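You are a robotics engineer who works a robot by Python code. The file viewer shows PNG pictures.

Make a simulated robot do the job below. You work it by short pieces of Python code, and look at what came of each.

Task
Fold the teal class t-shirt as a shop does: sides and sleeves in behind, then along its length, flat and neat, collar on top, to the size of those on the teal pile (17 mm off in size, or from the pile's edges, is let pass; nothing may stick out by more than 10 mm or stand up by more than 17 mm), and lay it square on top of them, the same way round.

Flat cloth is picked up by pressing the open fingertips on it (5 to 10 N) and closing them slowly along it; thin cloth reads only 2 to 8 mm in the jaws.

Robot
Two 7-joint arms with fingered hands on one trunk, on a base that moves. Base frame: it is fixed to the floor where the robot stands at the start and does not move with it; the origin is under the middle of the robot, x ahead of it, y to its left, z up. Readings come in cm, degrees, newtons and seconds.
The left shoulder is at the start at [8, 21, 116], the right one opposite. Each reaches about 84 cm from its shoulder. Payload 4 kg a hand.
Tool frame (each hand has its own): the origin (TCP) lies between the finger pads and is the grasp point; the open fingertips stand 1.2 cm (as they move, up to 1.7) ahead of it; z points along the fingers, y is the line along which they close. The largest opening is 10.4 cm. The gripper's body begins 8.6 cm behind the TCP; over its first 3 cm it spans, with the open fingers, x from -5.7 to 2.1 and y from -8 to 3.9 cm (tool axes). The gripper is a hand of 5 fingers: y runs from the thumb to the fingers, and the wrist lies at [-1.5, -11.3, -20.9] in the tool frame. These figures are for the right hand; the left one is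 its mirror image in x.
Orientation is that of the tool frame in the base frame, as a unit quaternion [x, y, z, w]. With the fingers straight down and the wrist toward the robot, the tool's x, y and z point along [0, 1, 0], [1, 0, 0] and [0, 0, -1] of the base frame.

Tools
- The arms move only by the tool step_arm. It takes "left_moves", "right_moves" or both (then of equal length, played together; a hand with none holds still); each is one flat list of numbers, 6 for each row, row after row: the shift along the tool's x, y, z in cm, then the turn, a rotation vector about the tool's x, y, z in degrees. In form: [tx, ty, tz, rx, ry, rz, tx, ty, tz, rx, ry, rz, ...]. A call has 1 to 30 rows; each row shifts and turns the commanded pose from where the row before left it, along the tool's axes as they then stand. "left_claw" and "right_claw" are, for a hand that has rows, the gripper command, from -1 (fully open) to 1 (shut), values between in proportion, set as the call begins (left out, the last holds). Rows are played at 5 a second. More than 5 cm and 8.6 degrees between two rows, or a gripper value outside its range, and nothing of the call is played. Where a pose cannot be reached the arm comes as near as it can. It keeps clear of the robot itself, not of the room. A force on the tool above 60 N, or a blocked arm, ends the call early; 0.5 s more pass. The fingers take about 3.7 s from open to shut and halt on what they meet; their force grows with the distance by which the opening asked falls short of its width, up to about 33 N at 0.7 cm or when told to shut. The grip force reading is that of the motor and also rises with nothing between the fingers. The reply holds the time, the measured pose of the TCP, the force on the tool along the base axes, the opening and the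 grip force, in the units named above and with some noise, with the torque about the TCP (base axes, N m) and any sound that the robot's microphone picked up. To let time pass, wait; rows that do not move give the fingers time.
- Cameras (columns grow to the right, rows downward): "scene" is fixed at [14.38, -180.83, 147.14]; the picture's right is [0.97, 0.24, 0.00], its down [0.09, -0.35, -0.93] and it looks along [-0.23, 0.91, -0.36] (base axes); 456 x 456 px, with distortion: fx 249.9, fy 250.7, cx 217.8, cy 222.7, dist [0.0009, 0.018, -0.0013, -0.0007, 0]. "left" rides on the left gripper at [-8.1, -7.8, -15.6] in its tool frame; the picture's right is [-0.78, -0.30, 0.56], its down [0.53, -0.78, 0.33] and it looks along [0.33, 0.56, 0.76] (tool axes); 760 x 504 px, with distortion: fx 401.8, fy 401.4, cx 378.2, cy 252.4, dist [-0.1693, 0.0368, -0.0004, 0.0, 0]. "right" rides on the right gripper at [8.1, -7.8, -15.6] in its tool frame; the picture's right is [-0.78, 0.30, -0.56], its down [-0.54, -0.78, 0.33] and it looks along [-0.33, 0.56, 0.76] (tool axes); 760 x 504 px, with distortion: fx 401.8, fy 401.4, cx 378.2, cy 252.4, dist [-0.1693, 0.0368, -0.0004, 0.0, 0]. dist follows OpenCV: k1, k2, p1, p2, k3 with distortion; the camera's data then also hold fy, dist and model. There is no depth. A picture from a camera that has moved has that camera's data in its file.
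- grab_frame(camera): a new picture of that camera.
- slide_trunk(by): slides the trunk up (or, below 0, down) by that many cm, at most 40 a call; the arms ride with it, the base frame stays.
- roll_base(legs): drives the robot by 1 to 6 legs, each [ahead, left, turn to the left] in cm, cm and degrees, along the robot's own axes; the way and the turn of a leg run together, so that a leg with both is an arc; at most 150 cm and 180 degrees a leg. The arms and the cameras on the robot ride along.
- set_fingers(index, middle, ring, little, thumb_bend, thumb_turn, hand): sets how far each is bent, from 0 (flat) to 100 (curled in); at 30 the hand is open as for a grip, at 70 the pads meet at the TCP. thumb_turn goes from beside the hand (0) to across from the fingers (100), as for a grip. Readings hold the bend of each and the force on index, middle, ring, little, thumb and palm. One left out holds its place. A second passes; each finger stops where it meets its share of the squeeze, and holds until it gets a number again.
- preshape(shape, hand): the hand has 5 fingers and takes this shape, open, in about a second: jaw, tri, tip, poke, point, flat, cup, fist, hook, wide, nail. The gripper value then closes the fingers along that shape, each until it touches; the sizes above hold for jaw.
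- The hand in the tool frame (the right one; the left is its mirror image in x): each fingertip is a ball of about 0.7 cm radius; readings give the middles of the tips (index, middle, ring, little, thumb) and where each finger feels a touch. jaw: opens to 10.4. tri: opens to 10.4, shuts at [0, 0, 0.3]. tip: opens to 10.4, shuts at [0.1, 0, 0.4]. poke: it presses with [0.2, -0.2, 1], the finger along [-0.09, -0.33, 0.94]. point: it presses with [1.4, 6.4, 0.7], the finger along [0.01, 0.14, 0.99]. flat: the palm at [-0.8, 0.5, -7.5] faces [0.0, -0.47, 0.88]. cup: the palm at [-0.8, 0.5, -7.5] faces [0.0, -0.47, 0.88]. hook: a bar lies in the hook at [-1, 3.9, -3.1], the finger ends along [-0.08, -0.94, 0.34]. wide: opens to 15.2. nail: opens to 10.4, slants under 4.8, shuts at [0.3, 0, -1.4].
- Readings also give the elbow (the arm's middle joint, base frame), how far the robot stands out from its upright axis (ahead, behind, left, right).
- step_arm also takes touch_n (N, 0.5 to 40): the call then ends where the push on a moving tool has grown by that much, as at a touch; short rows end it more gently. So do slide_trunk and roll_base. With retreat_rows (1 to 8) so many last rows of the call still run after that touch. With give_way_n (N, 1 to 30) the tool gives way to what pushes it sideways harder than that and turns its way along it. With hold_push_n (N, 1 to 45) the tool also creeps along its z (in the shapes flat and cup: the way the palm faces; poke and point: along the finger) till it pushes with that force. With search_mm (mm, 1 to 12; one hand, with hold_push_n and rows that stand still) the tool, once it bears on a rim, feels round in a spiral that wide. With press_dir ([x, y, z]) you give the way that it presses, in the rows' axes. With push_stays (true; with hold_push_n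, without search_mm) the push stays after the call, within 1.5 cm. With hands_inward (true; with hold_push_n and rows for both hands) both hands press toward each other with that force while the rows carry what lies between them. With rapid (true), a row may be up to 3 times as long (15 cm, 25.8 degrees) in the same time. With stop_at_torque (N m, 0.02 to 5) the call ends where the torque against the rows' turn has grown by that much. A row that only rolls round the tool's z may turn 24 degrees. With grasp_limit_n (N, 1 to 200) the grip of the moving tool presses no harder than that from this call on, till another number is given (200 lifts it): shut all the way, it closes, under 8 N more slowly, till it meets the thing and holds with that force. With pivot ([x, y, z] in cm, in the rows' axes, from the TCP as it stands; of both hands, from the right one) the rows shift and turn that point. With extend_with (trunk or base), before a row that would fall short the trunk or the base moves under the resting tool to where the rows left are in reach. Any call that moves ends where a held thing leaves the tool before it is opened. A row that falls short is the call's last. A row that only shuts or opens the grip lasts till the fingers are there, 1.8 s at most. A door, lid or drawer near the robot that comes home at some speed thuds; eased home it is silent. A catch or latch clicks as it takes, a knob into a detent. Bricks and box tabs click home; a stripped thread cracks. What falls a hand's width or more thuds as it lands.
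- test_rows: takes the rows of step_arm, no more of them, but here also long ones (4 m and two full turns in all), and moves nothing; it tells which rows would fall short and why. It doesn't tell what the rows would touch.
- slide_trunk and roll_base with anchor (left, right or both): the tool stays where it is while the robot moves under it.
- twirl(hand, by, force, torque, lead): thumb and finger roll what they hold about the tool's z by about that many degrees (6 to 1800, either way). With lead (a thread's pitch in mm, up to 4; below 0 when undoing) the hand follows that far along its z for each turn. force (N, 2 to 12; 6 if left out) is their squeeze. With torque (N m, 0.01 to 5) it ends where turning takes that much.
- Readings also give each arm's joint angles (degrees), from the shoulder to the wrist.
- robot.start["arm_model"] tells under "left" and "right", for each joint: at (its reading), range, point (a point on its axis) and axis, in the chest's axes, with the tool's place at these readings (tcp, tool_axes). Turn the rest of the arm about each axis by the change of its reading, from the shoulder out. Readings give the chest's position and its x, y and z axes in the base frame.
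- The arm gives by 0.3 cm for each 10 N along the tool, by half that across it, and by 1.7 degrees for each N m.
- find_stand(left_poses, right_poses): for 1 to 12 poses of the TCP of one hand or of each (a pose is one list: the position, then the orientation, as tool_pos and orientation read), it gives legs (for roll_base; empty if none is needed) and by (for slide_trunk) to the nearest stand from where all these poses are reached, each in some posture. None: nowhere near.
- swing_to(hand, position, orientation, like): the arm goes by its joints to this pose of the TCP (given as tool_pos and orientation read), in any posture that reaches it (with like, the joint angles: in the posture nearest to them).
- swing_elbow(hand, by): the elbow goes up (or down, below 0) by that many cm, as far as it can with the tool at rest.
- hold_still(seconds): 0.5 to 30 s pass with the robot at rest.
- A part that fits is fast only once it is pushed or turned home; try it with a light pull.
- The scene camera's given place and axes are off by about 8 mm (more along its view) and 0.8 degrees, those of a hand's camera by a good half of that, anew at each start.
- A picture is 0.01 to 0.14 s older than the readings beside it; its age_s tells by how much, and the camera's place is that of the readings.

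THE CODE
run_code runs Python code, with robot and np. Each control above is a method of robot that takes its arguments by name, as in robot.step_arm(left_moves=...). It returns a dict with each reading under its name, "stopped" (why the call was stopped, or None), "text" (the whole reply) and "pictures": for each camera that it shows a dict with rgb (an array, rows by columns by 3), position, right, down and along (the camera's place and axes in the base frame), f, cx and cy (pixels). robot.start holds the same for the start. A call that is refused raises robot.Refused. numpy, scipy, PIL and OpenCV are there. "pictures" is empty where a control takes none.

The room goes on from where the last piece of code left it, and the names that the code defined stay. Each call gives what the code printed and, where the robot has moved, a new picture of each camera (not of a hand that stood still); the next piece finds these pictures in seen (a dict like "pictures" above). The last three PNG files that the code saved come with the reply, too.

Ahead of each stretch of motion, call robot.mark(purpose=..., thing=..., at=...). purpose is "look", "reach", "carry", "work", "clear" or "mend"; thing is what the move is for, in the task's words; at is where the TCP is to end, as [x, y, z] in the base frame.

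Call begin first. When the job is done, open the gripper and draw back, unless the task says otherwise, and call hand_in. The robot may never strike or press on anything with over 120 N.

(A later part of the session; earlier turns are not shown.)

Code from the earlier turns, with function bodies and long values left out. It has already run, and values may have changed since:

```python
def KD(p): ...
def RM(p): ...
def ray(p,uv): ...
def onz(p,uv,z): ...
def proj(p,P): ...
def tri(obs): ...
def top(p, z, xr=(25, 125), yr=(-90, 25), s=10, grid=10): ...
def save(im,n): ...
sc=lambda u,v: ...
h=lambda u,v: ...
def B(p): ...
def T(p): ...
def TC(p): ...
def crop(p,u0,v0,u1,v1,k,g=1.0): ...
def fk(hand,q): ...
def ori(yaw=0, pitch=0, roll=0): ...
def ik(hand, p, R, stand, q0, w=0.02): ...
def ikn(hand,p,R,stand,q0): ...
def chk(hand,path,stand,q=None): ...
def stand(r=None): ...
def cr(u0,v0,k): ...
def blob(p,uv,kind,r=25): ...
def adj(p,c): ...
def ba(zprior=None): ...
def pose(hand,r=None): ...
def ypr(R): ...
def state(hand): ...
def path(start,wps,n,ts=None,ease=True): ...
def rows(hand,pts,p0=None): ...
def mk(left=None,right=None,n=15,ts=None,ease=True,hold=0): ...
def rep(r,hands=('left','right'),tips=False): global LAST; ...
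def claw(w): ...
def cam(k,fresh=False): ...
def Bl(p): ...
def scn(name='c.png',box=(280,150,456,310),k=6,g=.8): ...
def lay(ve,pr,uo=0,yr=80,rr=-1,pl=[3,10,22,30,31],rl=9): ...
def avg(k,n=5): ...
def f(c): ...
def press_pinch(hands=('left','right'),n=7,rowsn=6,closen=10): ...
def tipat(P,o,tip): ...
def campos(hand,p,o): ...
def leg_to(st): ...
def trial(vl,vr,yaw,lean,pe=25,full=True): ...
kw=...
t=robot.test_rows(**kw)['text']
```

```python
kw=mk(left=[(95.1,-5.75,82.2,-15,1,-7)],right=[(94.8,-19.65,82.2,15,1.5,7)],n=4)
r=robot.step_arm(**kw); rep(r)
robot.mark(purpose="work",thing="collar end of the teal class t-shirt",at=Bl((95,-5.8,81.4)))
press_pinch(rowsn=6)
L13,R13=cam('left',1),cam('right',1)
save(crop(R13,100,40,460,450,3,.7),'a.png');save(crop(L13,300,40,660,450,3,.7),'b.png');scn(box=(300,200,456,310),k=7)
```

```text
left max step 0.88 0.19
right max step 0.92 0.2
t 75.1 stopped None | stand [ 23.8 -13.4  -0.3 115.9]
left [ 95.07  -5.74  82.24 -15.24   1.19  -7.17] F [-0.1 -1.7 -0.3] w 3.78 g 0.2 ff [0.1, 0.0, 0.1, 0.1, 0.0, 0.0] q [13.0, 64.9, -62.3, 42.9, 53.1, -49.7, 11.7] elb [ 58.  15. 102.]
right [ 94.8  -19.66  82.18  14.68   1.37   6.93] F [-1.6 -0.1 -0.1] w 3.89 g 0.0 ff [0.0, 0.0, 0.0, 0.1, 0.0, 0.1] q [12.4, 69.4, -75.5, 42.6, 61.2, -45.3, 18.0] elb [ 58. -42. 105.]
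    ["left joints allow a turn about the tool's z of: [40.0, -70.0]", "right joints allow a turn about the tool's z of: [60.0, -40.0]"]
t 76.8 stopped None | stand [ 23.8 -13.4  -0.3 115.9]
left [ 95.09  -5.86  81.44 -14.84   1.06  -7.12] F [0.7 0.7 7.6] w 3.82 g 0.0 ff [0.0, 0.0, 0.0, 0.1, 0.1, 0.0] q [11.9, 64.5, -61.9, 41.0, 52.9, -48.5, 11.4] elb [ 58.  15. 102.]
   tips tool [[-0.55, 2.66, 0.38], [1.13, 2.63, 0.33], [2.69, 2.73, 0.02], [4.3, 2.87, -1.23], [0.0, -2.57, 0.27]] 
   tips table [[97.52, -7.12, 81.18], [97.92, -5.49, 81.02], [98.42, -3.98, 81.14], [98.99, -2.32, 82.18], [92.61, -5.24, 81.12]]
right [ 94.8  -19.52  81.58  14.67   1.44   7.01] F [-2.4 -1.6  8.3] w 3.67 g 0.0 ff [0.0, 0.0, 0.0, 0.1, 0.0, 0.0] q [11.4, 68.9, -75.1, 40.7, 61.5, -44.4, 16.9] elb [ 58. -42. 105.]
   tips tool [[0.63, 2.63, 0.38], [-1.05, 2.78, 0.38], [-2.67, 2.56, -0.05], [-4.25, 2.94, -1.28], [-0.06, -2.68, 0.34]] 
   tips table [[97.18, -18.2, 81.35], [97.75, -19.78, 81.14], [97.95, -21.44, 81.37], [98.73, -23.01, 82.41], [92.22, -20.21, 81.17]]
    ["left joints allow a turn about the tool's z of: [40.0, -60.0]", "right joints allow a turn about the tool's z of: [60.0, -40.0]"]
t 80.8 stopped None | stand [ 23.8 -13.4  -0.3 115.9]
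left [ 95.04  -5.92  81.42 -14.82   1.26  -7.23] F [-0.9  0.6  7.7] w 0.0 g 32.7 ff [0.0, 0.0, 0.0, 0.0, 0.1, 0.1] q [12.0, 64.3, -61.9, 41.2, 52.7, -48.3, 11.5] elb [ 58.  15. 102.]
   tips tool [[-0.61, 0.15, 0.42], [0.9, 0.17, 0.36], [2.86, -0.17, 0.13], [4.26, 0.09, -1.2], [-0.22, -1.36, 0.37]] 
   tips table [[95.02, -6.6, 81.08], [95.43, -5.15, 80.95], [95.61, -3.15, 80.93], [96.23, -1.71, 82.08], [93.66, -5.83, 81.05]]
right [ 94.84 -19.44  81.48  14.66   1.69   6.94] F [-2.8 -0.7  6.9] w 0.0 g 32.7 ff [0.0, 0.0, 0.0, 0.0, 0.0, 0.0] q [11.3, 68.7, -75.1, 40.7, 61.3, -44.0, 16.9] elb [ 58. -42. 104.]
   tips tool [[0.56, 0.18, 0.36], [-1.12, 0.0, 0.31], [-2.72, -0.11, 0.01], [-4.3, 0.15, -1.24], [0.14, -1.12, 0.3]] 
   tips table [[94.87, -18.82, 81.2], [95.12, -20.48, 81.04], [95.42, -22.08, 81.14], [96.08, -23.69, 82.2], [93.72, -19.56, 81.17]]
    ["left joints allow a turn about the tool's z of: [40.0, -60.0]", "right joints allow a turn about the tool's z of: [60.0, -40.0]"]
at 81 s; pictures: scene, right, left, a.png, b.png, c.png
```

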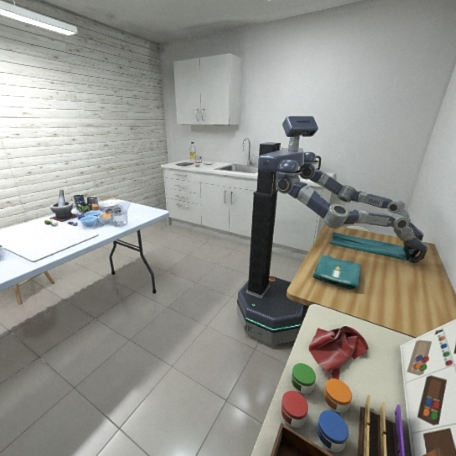

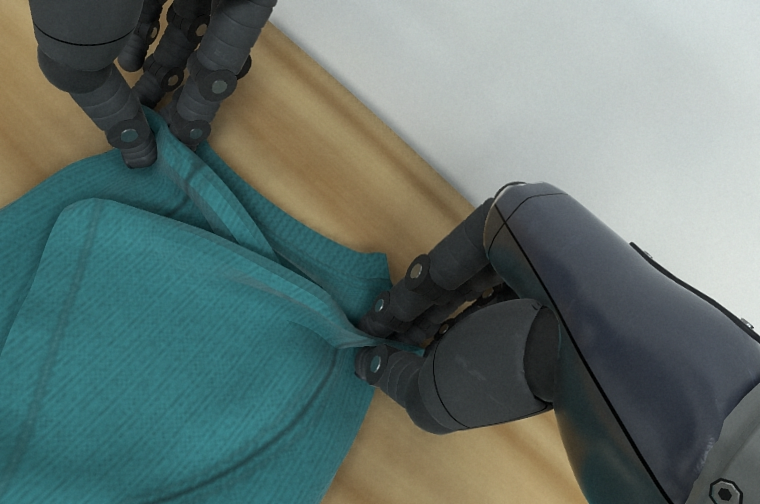

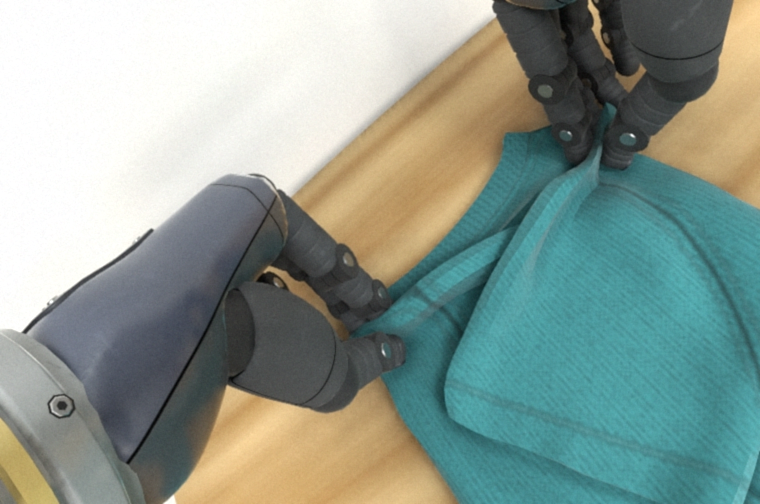

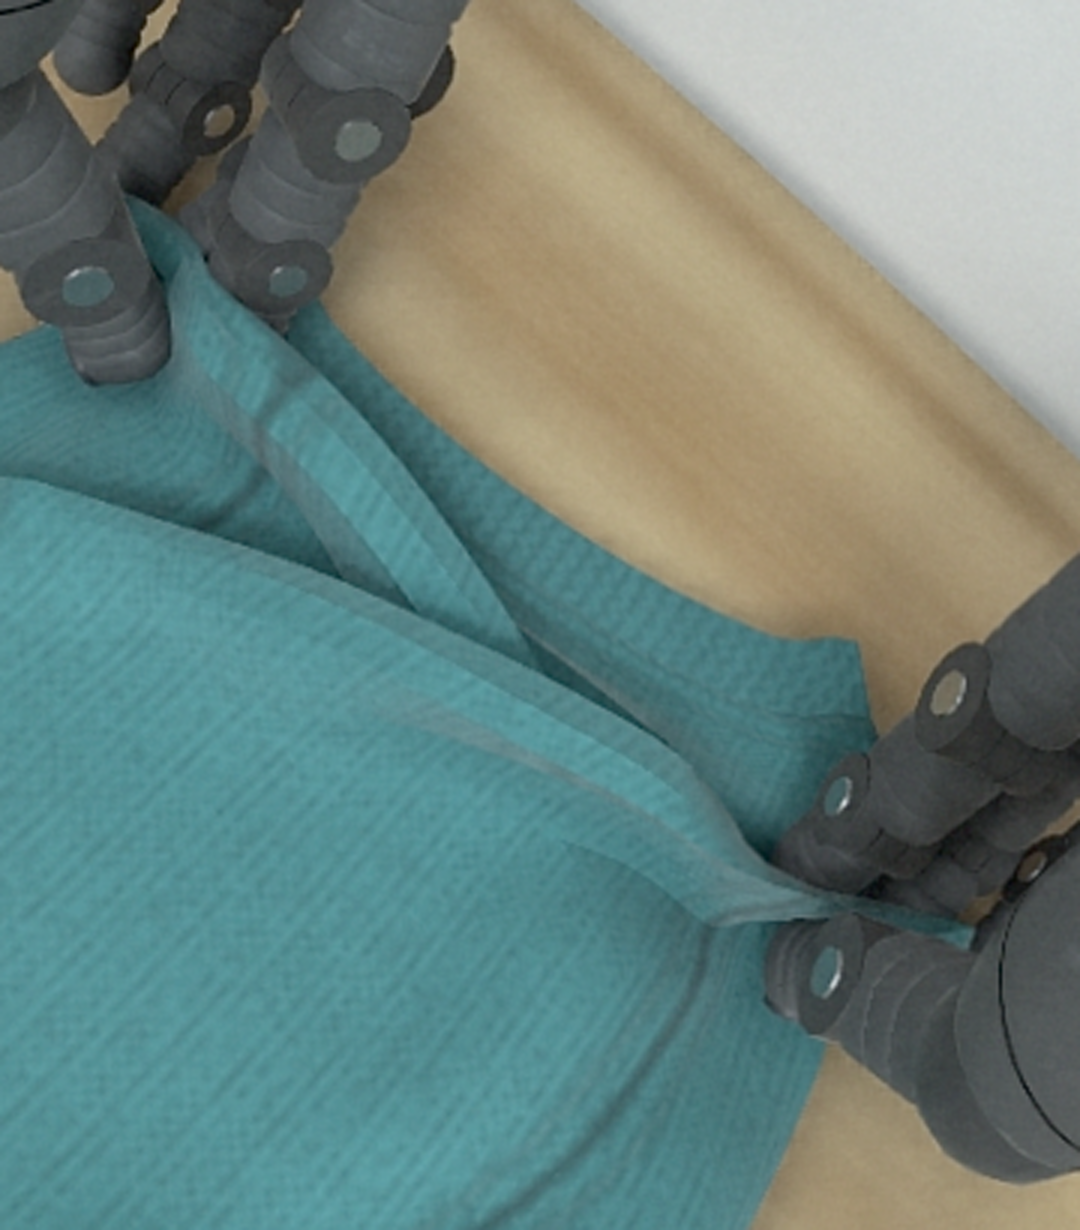

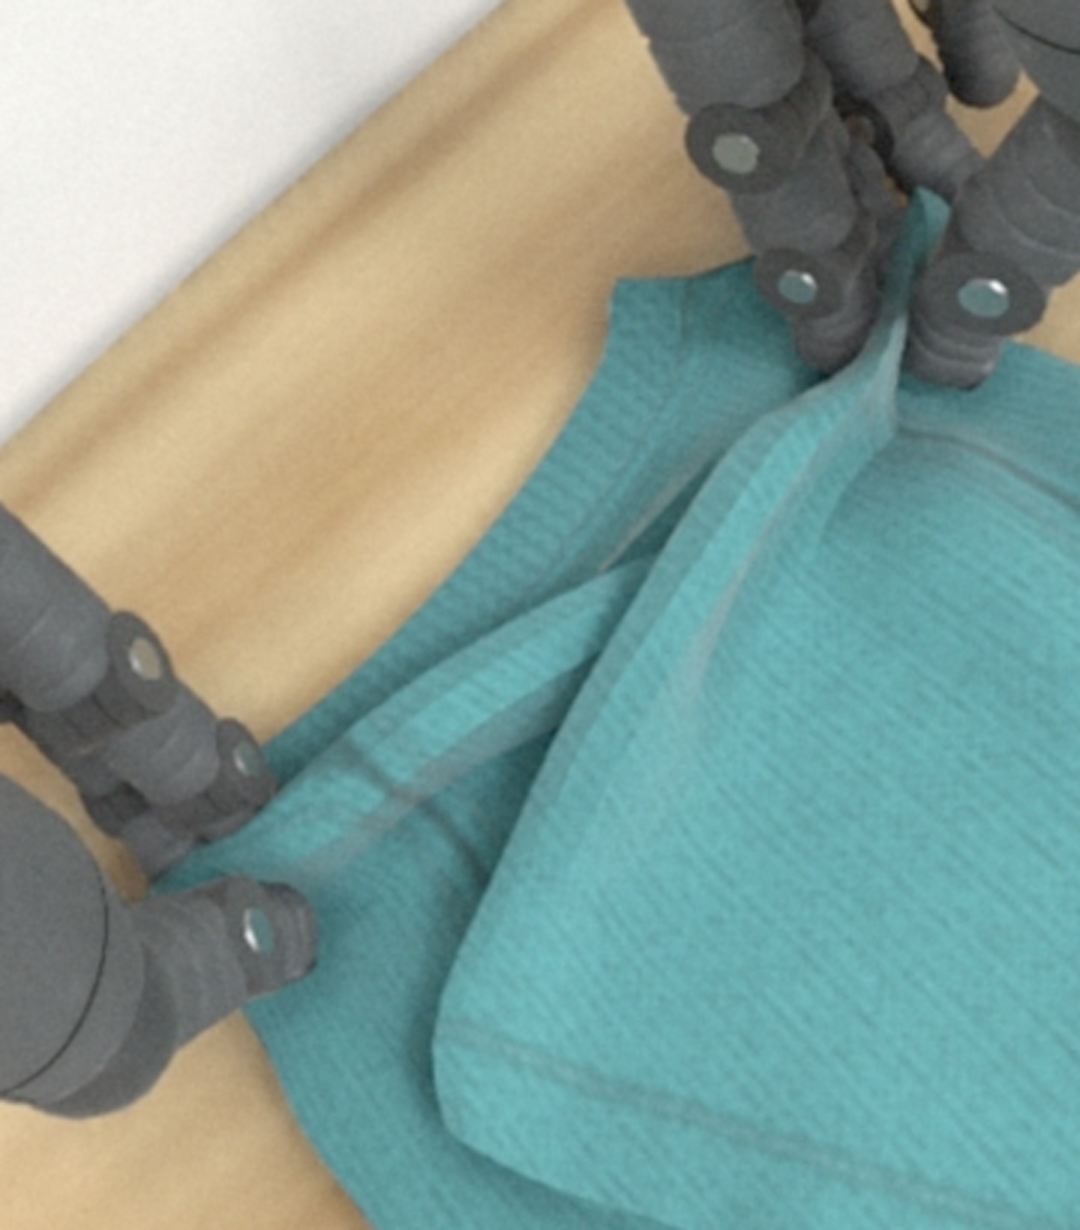

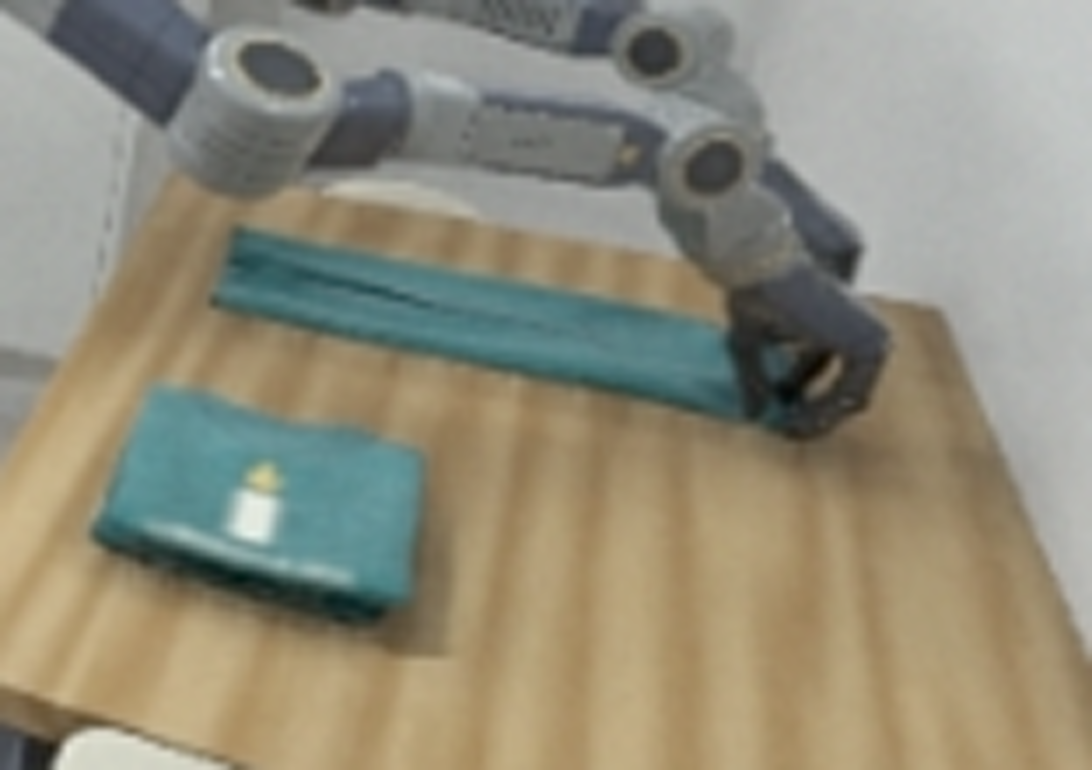

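```python
robot.mark(purpose="work",thing="teal class t-shirt",at=Bl((60.2,-6,83.2)))
def both(W):
    return dict(left=[(u,-5.9+dv,z,-y,p,-l) for u,dv,z,y,p,l in W],right=[(u-.1,-19.5+dv,z,y,p,l) for u,dv,z,y,p,l in W])
kw=mk(**both([(93.6,0,86,14,5,8),(87,-.05,89.3,12,13,10),(76,-.1,89.5,10,22,11),(66,-.2,87.3,9,28,12)]),n=22,ts=[0,.16,.38,.7,1])
print(campos('left',(66,-6,87),(-9,28,-12)),campos('right',(66,-19.6,87),(9,28,12)))
t=robot.test_rows(**kw)['text'];print(t.split('\n')[0])
if t.startswith('every'):
    r=robot.step_arm(**kw); rep(r); scn(box=(300,200,456,310),k=7)
```

```text
left max step 2.15 2.34
right max step 2.16 2.37
[50.60933911 -8.30026345 98.29806822] [ 50.60933911 -17.29973655  98.29806822]
every row is in reach
t 85.7 stopped None | stand [ 23.8 -13.4  -0.3 116. ]
left [ 65.98  -6.05  86.91  -8.96  27.61 -11.92] F [-0.1 -0.   0.6] w 0.0 g 33.2 ff [0.1, 0.1, 0.0, 0.1, 0.1, 0.0] q [93.8, 34.0, -132.7, 127.1, -14.7, -46.5, 54.7] elb [29. 25. 92.]
right [ 65.85 -19.88  86.92   9.33  27.67  12.09] F [-2.8 -1.5  0.2] w 0.0 g 33.0 ff [0.0, 0.0, 0.0, 0.1, 0.1, 0.1] q [83.3, 38.3, -128.9, 126.4, -17.5, -49.0, 63.9] elb [ 32. -54.  93.]
    ["left joints allow a turn about the tool's z of: [90.0, -150.0]", "right joints allow a turn about the tool's z of: [160.0, -100.0]"]
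at 86 s; pictures: scene, right, left, c.png
```

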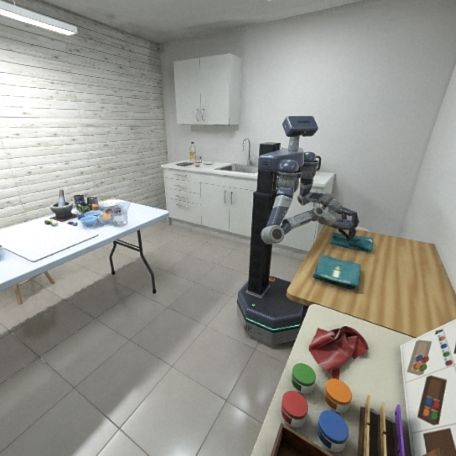

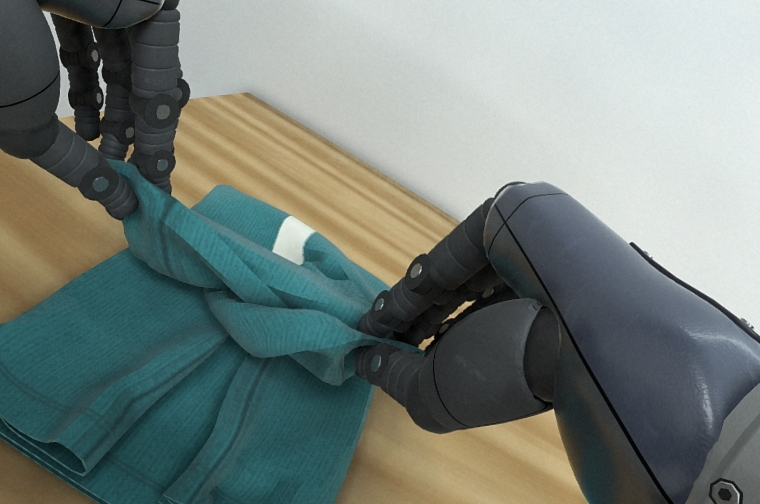

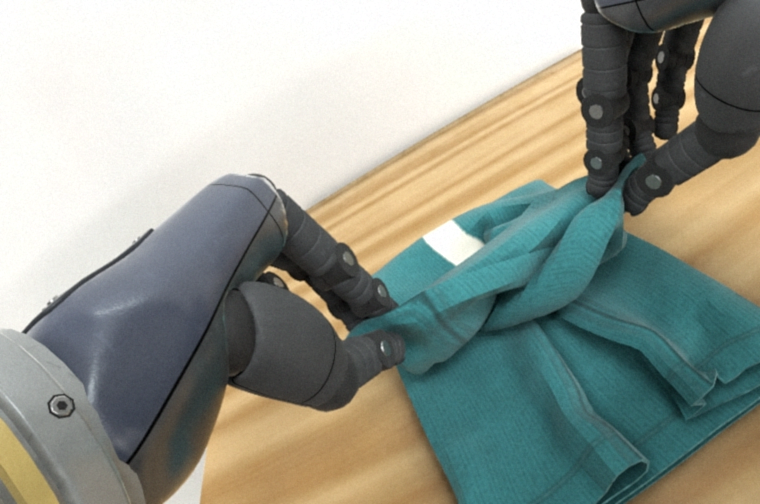

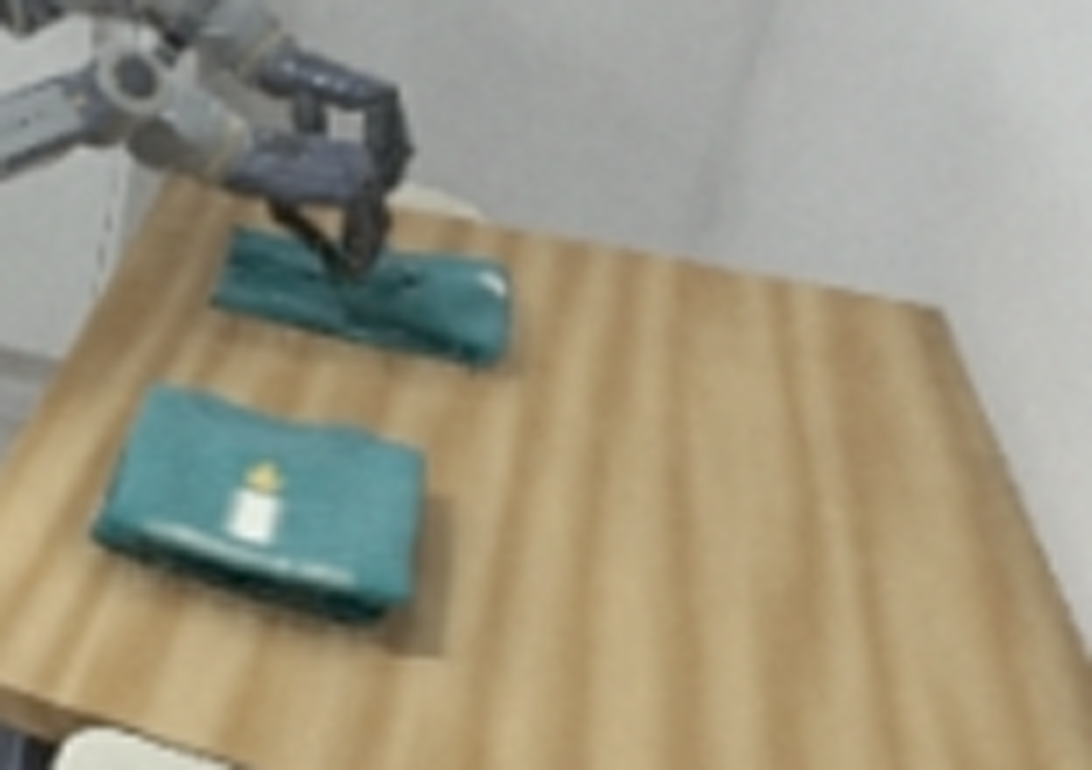

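```python
L14,R14=cam('left'),cam('right');C14=avg('scene',3)
save(np.hstack([top(L14,80.4,xr=(52,70),yr=(-25,0),s=26,grid=2),top(R14,80.4,xr=(52,70),yr=(-25,0),s=26,grid=2)]),'a.png')
save(top(C14,81.2,xr=(50,90),yr=(-70,5),s=16,grid=2),'b.png')
print(tri([(L14,(424,236)),(R14,(290,215))]),tri([(L14,(452,220)),(R14,(315,231))]))
```

```text
(array([ 76.21, -11.13,  84.04]), [0.03, 0.03]) (array([ 75.59, -13.37,  84.35]), [0.01, 0.01])
at 86 s; pictures: a.png, b.png
```

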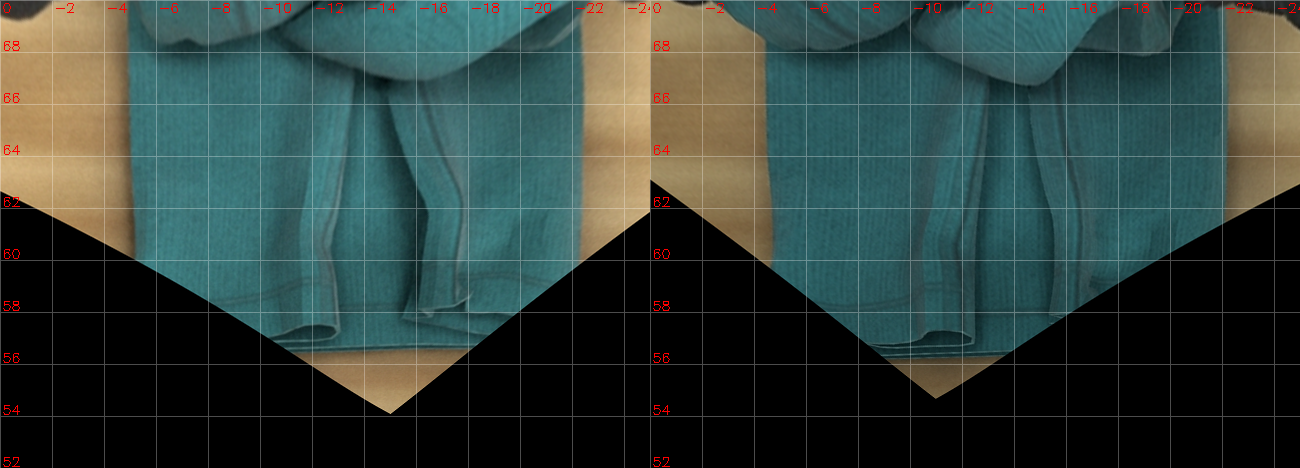

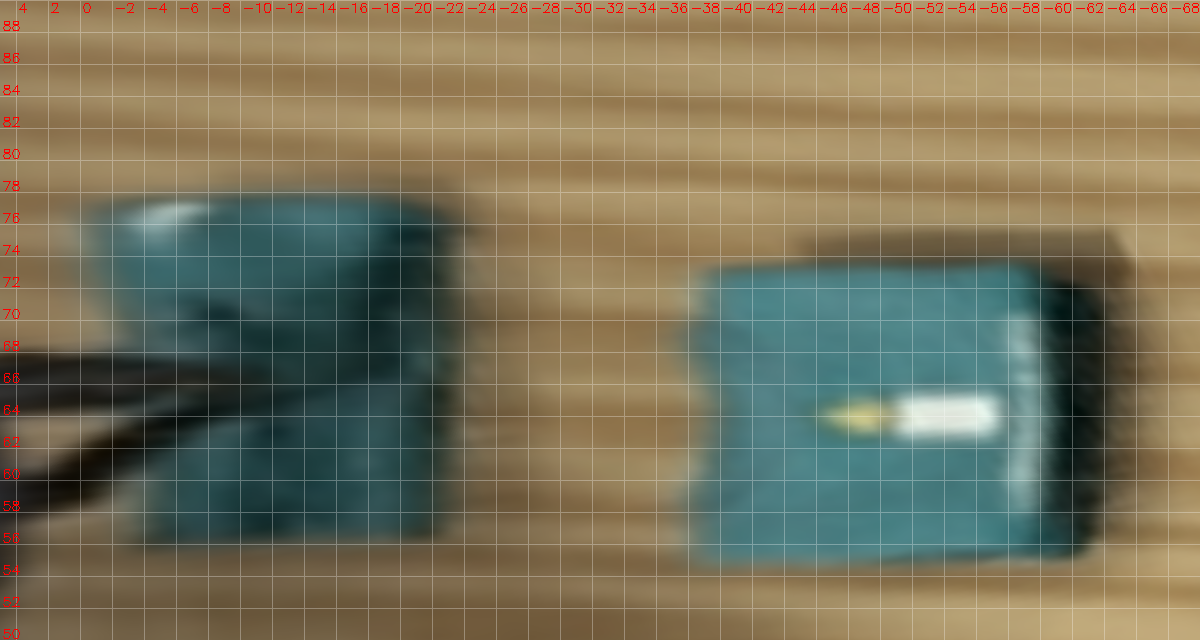

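```python
kw=mk(left=[(62.6,-6.4,85.3,-8,31,-11),(60.2,-6.55,83.3,-7,33,-10)],right=[(62.8,-20.15,85.3,8,31,11),(60.5,-20.25,83.3,7,33,10)],n=9,ts=[0,.55,1])
t=robot.test_rows(**kw)['text'];print(t.split('\n')[0])
if t.startswith('every'):
    r=robot.step_arm(**kw); rep(r,tips=True); scn(box=(310,215,400,300),k=11)
    C15=avg('scene',3); save(top(C15,81.2,xr=(50,90),yr=(-70,5),s=16,grid=2),'b.png')
```

```text
left max step 0.97 0.97
right max step 0.95 1.01
left hand would fall short: row 7, 8 (row 7: joint 3 at its end (1 is at the shoulder); short by 0.5 cm and 0.0 degrees; another posture of the arm reaches the last pose; with extend_with the robot looks for a place from which the rows are in reach)
at 86 s; pictures: scene
```

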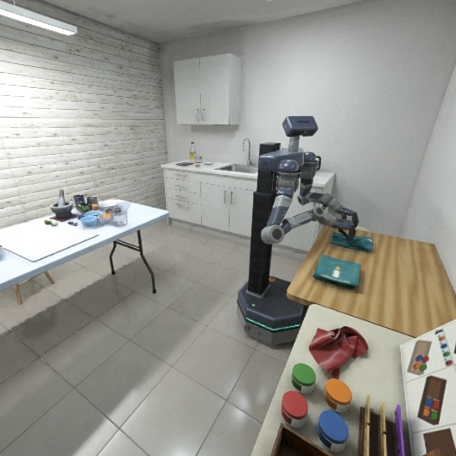

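```python
r=robot.roll_base(legs=[[-8,0,0]],anchor='both'); rep(r)
kw=mk(left=[(62.6,-6.4,85.3,-8,31,-11),(60.2,-6.55,83.3,-7,33,-10)],right=[(62.8,-20.15,85.3,8,31,11),(60.5,-20.25,83.3,7,33,10)],n=9,ts=[0,.55,1])
t=robot.test_rows(**kw)['text'];print(t.split('\n')[0])
if t.startswith('every'):
    r=robot.step_arm(**kw); rep(r,tips=True); scn(box=(310,215,400,300),k=11)
    C15=avg('scene',3); save(top(C15,81.2,xr=(50,90),yr=(-70,5),s=16,grid=2),'b.png')
```

```text
t 88.3 stopped None | stand [ 16.2 -13.2  -0.5 116. ]
left [ 66.06  -6.09  86.91  -9.31  27.88 -11.44] F [-1.4  0.3 -0.2] w 0.0 g 32.9 ff [0.0, 0.0, 0.1, 0.0, 0.0, 0.0] q [71.4, 28.8, -102.9, 114.5, -0.6, -45.3, 42.7] elb [27. 22. 90.]
right [ 65.91 -19.89  86.94   9.33  27.67  12.09] F [-2.   0.3  0.8] w 0.0 g 33.0 ff [0.0, 0.0, 0.0, 0.1, 0.1, 0.0] q [64.8, 37.9, -104.5, 113.9, -3.4, -45.7, 56.3] elb [ 30. -52.  93.]
left max step 0.98 0.9
right max step 0.95 1.01
every row is in reach
t 91.2 stopped None | stand [ 16.2 -13.2  -0.5 116. ]
left [60.24 -6.51 83.24 -7.24 32.93 -9.8 ] F [-0.4 -1.   0.7] w 0.0 g 33.2 ff [0.1, 0.0, 0.0, 0.0, 0.0, 0.0] q [93.1, 31.9, -138.2, 117.0, -36.1, -40.8, 71.0] elb [22. 25. 91.]
   tips tool [[-0.6, 0.33, 0.41], [0.9, 0.17, 0.36], [2.83, -0.15, 0.12], [4.26, 0.09, -1.2], [-0.15, -1.22, 0.3]] 
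   tips table [[60.59, -7.22, 83.17], [60.76, -5.74, 82.91], [60.79, -3.79, 82.65], [60.62, -2.12, 83.67], [59.34, -6.6, 82.35]]
right [ 60.57 -20.25  83.24   7.12  32.9    9.89] F [-3.1 -0.7 -0.2] w 0.0 g 32.7 ff [0.0, 0.0, 0.0, 0.0, 0.1, 0.1] q [87.5, 33.5, -134.7, 116.2, -35.4, -41.7, 73.4] elb [ 23. -52.  92.]
   tips tool [[0.59, 0.21, 0.48], [-1.12, 0.0, 0.31], [-2.71, -0.06, -0.01], [-4.3, 0.15, -1.24], [0.14, -1.12, 0.3]] 
   tips table [[60.86, -19.55, 83.04], [60.97, -21.26, 82.82], [61.1, -22.88, 82.82], [60.99, -24.69, 83.73], [59.76, -20.16, 82.4]]
    ["left joints allow a turn about the tool's z of: [170.0, -160.0]", "right joints allow a turn about the tool's z of: [160.0, -190.0]"]
at 92 s; pictures: scene, right, left, c.png, b.png
```

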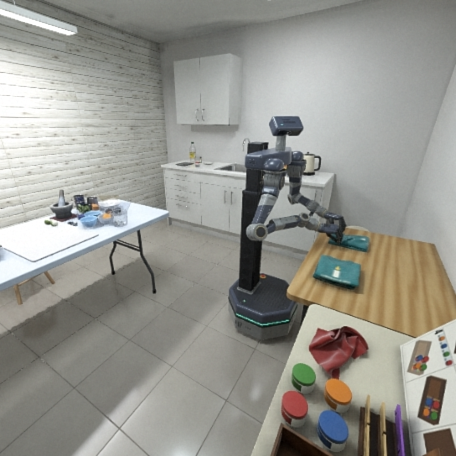

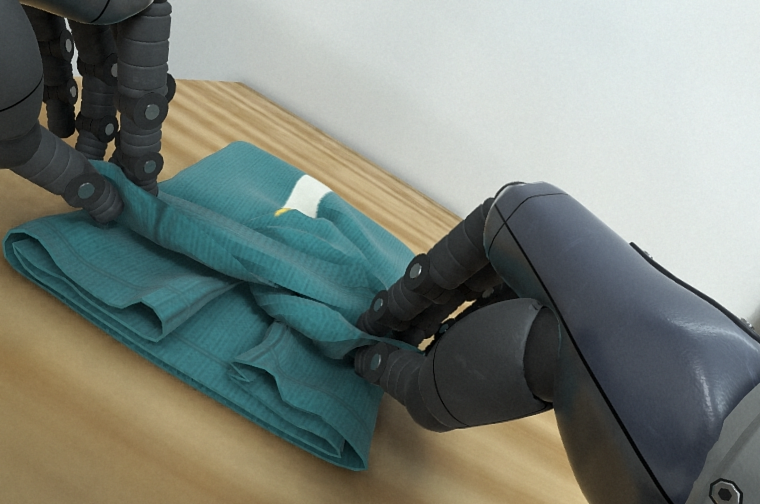

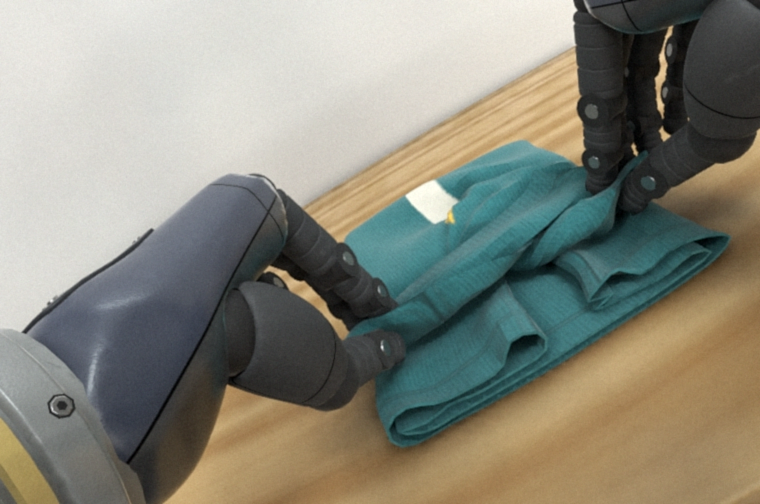

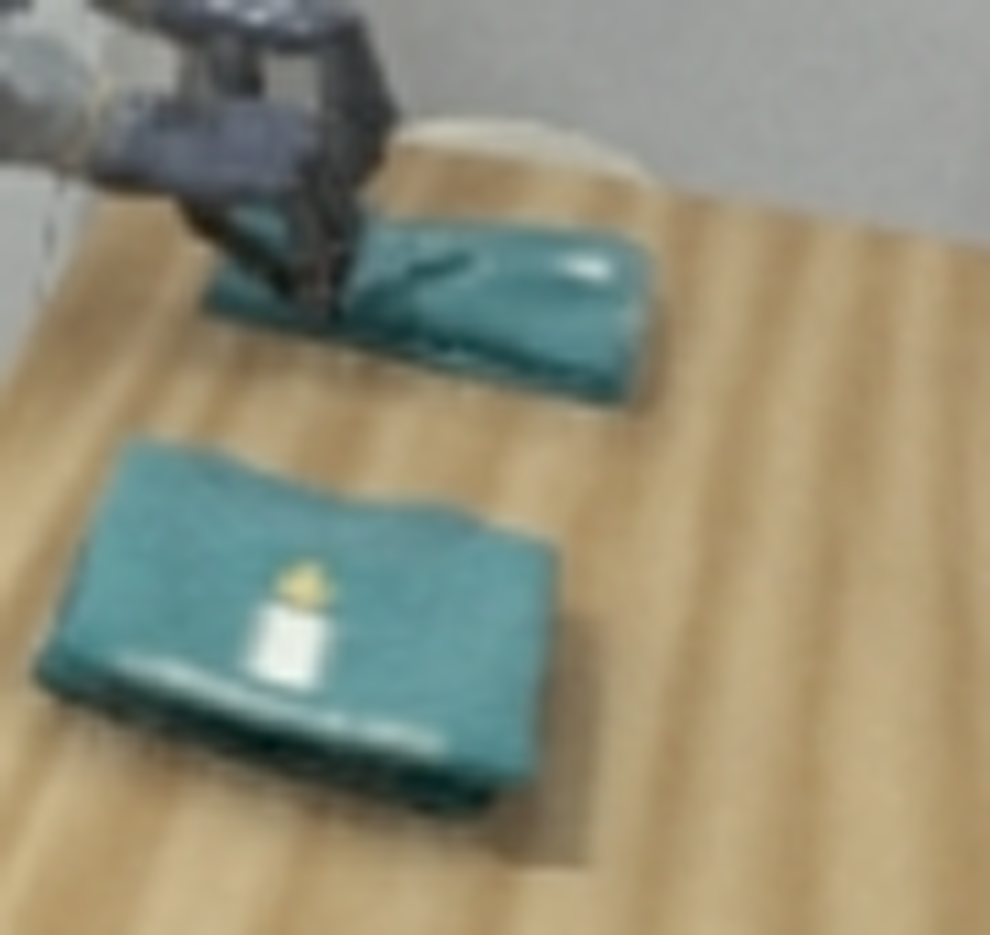

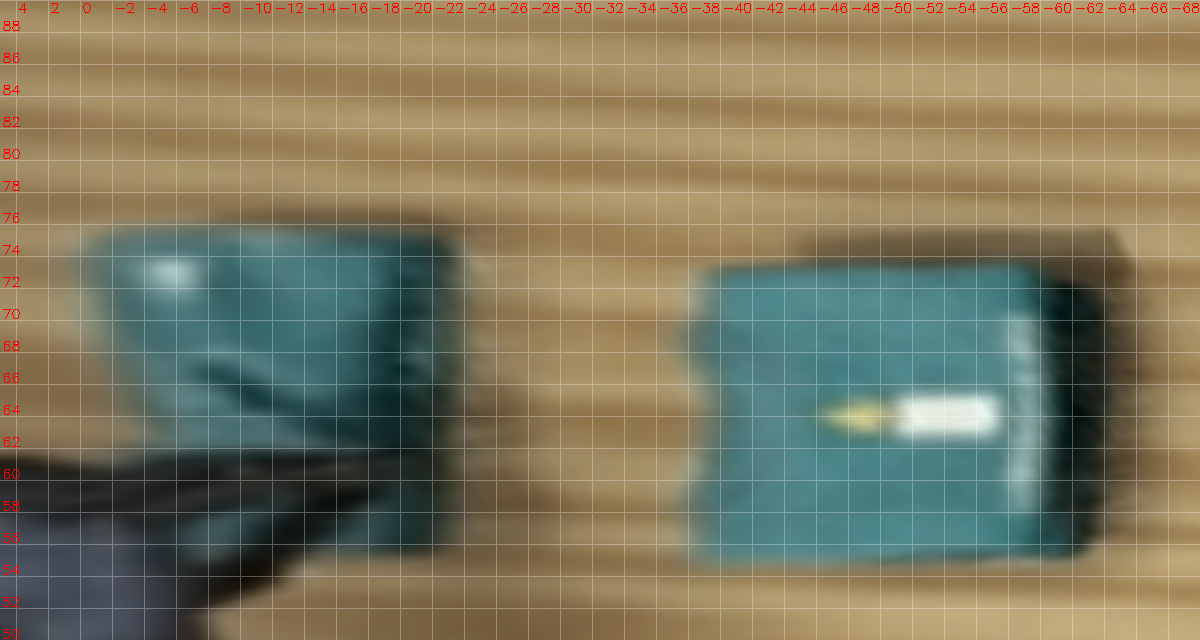

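```python
L15,R15=avg('left',3),avg('right',3)
save(crop(R15,0,110,440,480,3,.7),'a.png');save(crop(L15,320,110,760,480,3,.7),'b.png')
save(np.hstack([top(L15,80.4,xr=(52,64),yr=(-25,0),s=26,grid=2),top(R15,80.4,xr=(52,64),yr=(-25,0),s=26,grid=2)]),'c.png')
```

```text
at 94 s; pictures: a.png, b.png, c.png
```

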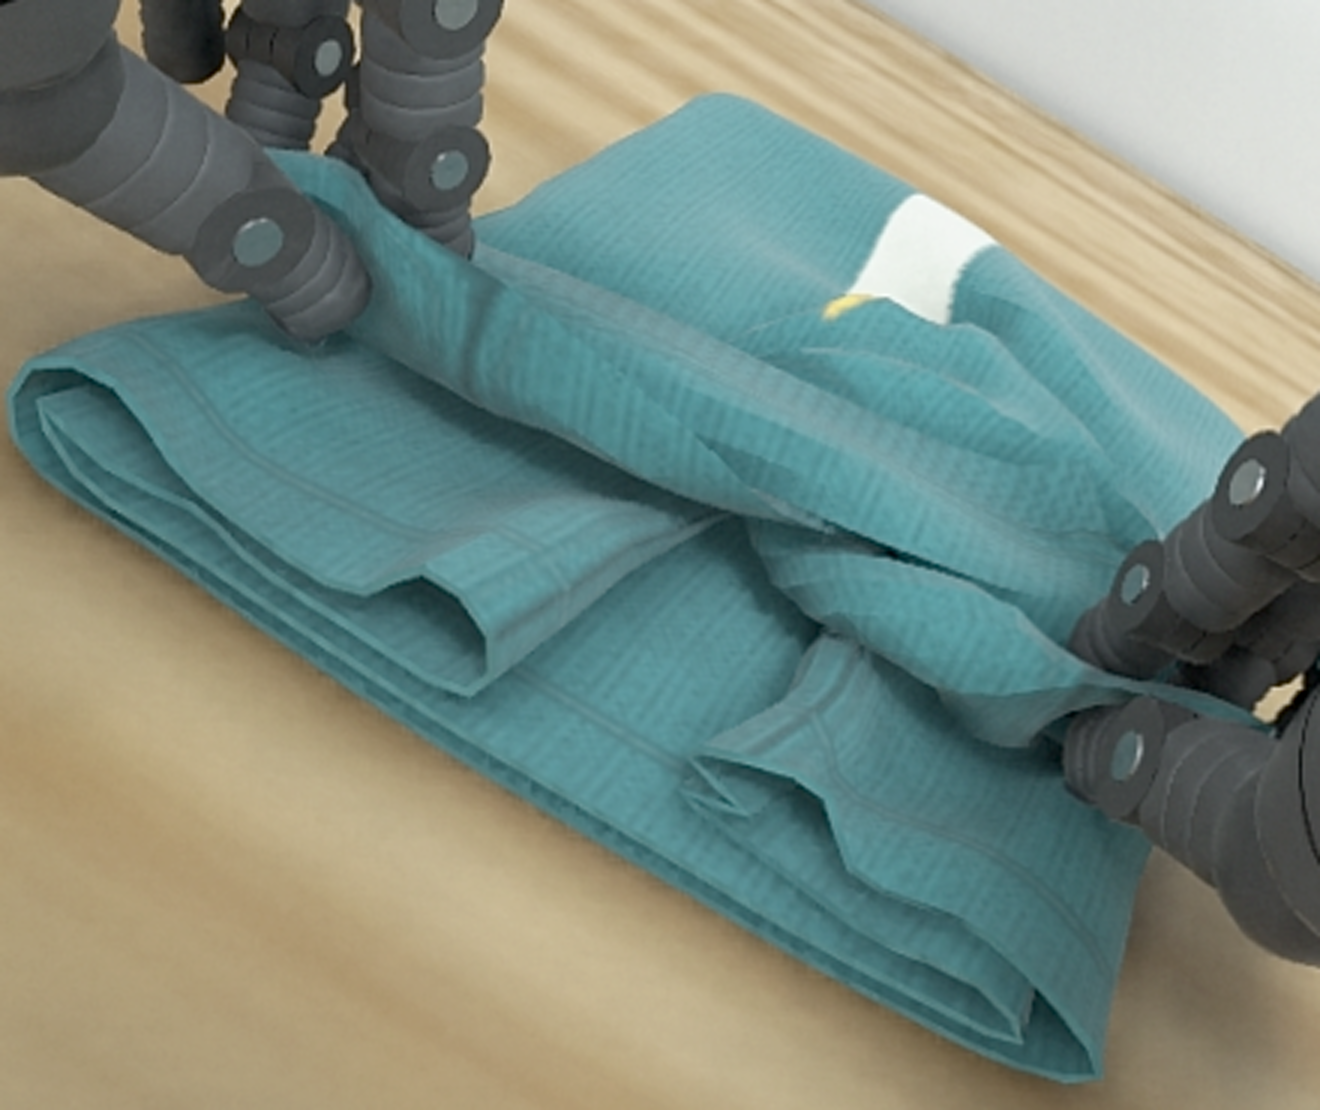

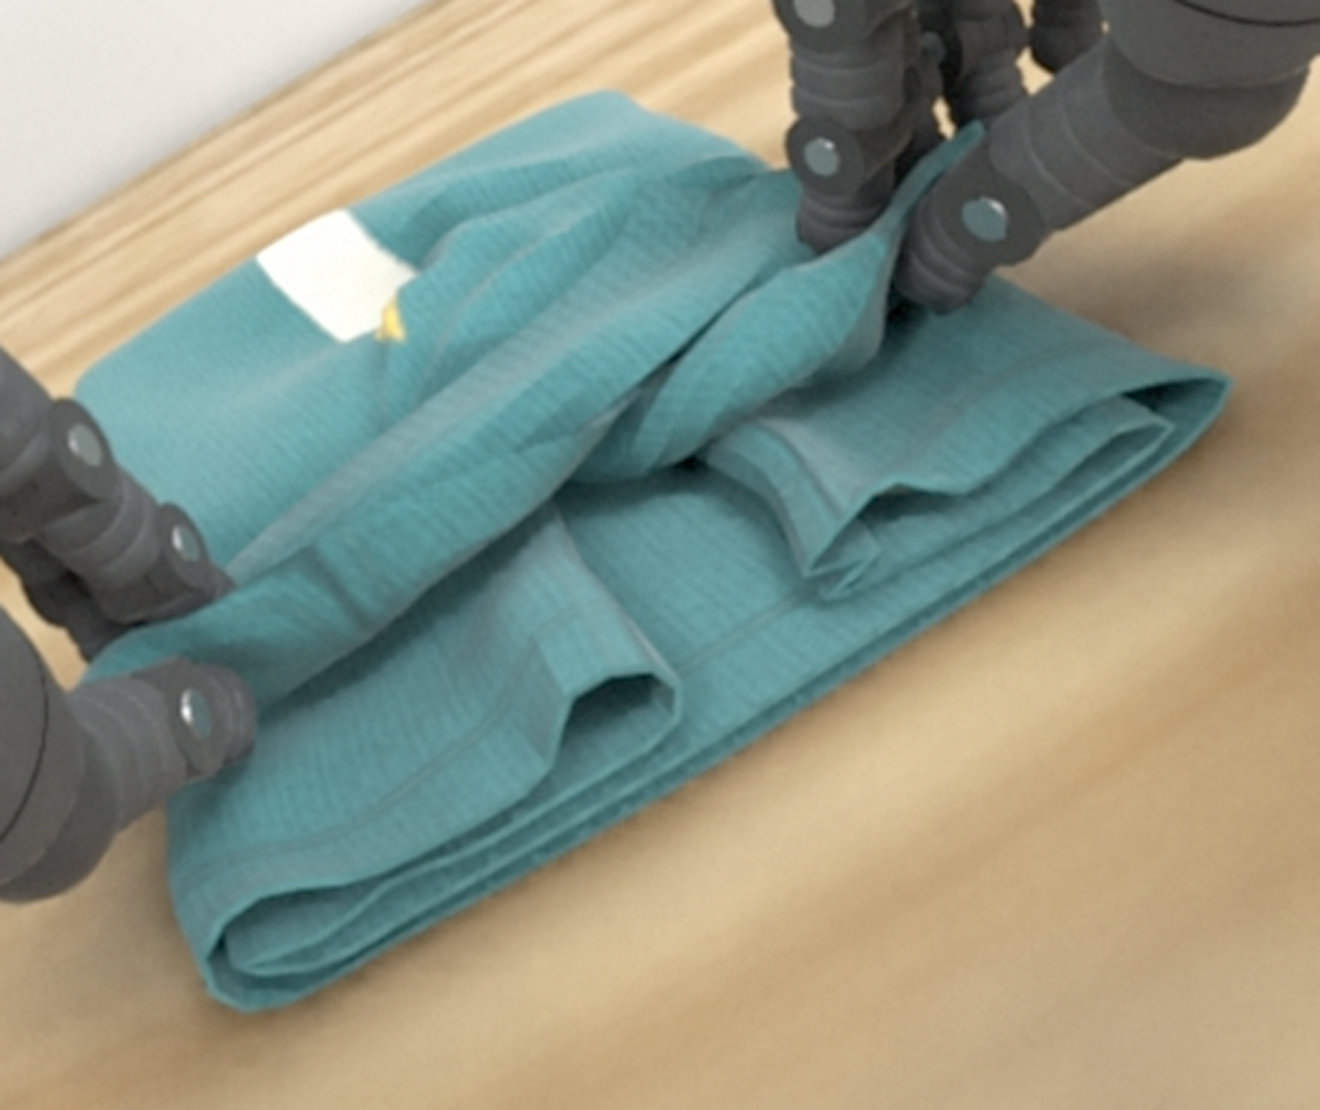

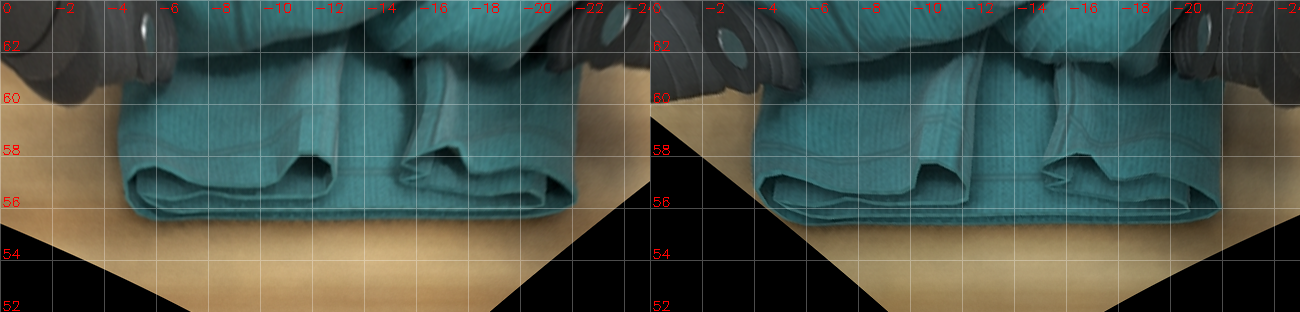

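```python
print(state('left').round(2),state('right').round(2))
kw=mk(left=[(58.9,-6.55,83.6,-7,33,-10)],right=[(59.2,-20.25,83.6,7,33,10)],n=4)
t=robot.test_rows(**kw)['text'];print(t.split('\n')[0])
if t.startswith('every'):
    r=robot.step_arm(**kw); rep(r)
    robot.mark(purpose="clear",thing="teal class t-shirt",at=Bl((57.5,-6.5,89)))
    kw=mk(left=[(58.4,-6.55,84.5,-7,31,-10),(56.8,-6.4,86.3,-9,22,-10),(57.2,-6.2,89.5,-12,8,-9)],right=[(58.7,-20.25,84.5,7,31,10),(57.0,-20.4,86.3,9,22,10),(57.4,-20.6,89.5,12,8,9)],n=14,ts=[0,.45,.73,1],ease=False)
    t=robot.test_rows(**kw)['text'];print(t.split('\n')[0])
    if t.startswith('every'):
        r=robot.step_arm(**kw,left_claw=claw(4.5),right_claw=claw(4.5)); rep(r); scn(box=(310,215,400,300),k=11)
        L16,R16=avg('left',2),avg('right',2)
        save(crop(R16,0,60,440,504,3,.7),'a.png');save(crop(L16,320,60,760,504,3,.7),'b.png')
```

```text
[60.24 -6.51 83.24 -7.24 32.93 -9.8 ] [ 60.57 -20.25  83.24   7.12  32.9    9.89]
left max step 0.43 0.07
right max step 0.44 0.05
every row is in reach
t 96.9 stopped None | stand [ 16.2 -13.2  -0.5 115.9]
left [ 58.95  -6.62  83.58  -6.91  33.23 -10.26] F [-0.4  1.1 -1.6] w 0.0 g 33.1 ff [0.0, 0.1, 0.1, 0.1, 0.0, 0.0] q [87.8, 36.6, -139.3, 119.0, -40.2, -45.5, 79.8] elb [24. 27. 93.]
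right [ 59.25 -20.25  83.62   6.99  33.38  10.16] F [-3.   0.1 -2. ] w 0.0 g 33.2 ff [0.0, 0.0, 0.0, 0.0, 0.0, 0.0] q [86.5, 36.6, -137.7, 118.4, -39.2, -44.6, 79.1] elb [ 23. -53.  93.]
    ["left joints allow a turn about the tool's z of: [190.0, -170.0]", "right joints allow a turn about the tool's z of: [170.0, -190.0]"]
left max step 1.03 4.34
right max step 1.03 4.34
every row is in reach
t 100.4 stopped None | stand [ 16.2 -13.2  -0.5 116. ]
left [ 57.12  -6.16  89.52 -11.78   7.92  -9.02] F [-0.2  0.6 -0.8] w 4.64 g 0.1 ff [0.0, 0.0, 0.0, 0.0, 0.0, 0.0] q [56.3, 44.1, -93.1, 128.6, 20.1, -79.4, 51.6] elb [34. 26. 94.]
right [ 57.34 -20.56  89.5   12.09   7.87   9.  ] F [-1.4 -0.5 -1.6] w 4.54 g 0.0 ff [0.0, 0.0, 0.0, 0.0, 0.1, 0.0] q [55.2, 45.0, -92.2, 127.6, 21.6, -78.6, 51.0] elb [ 34. -53.  95.]
    ["left joints allow a turn about the tool's z of: [230.0, -40.0]", "right joints allow a turn about the tool's z of: [40.0, -230.0]"]
at 100 s; pictures: scene, right, left, c.png, a.png, b.png
```

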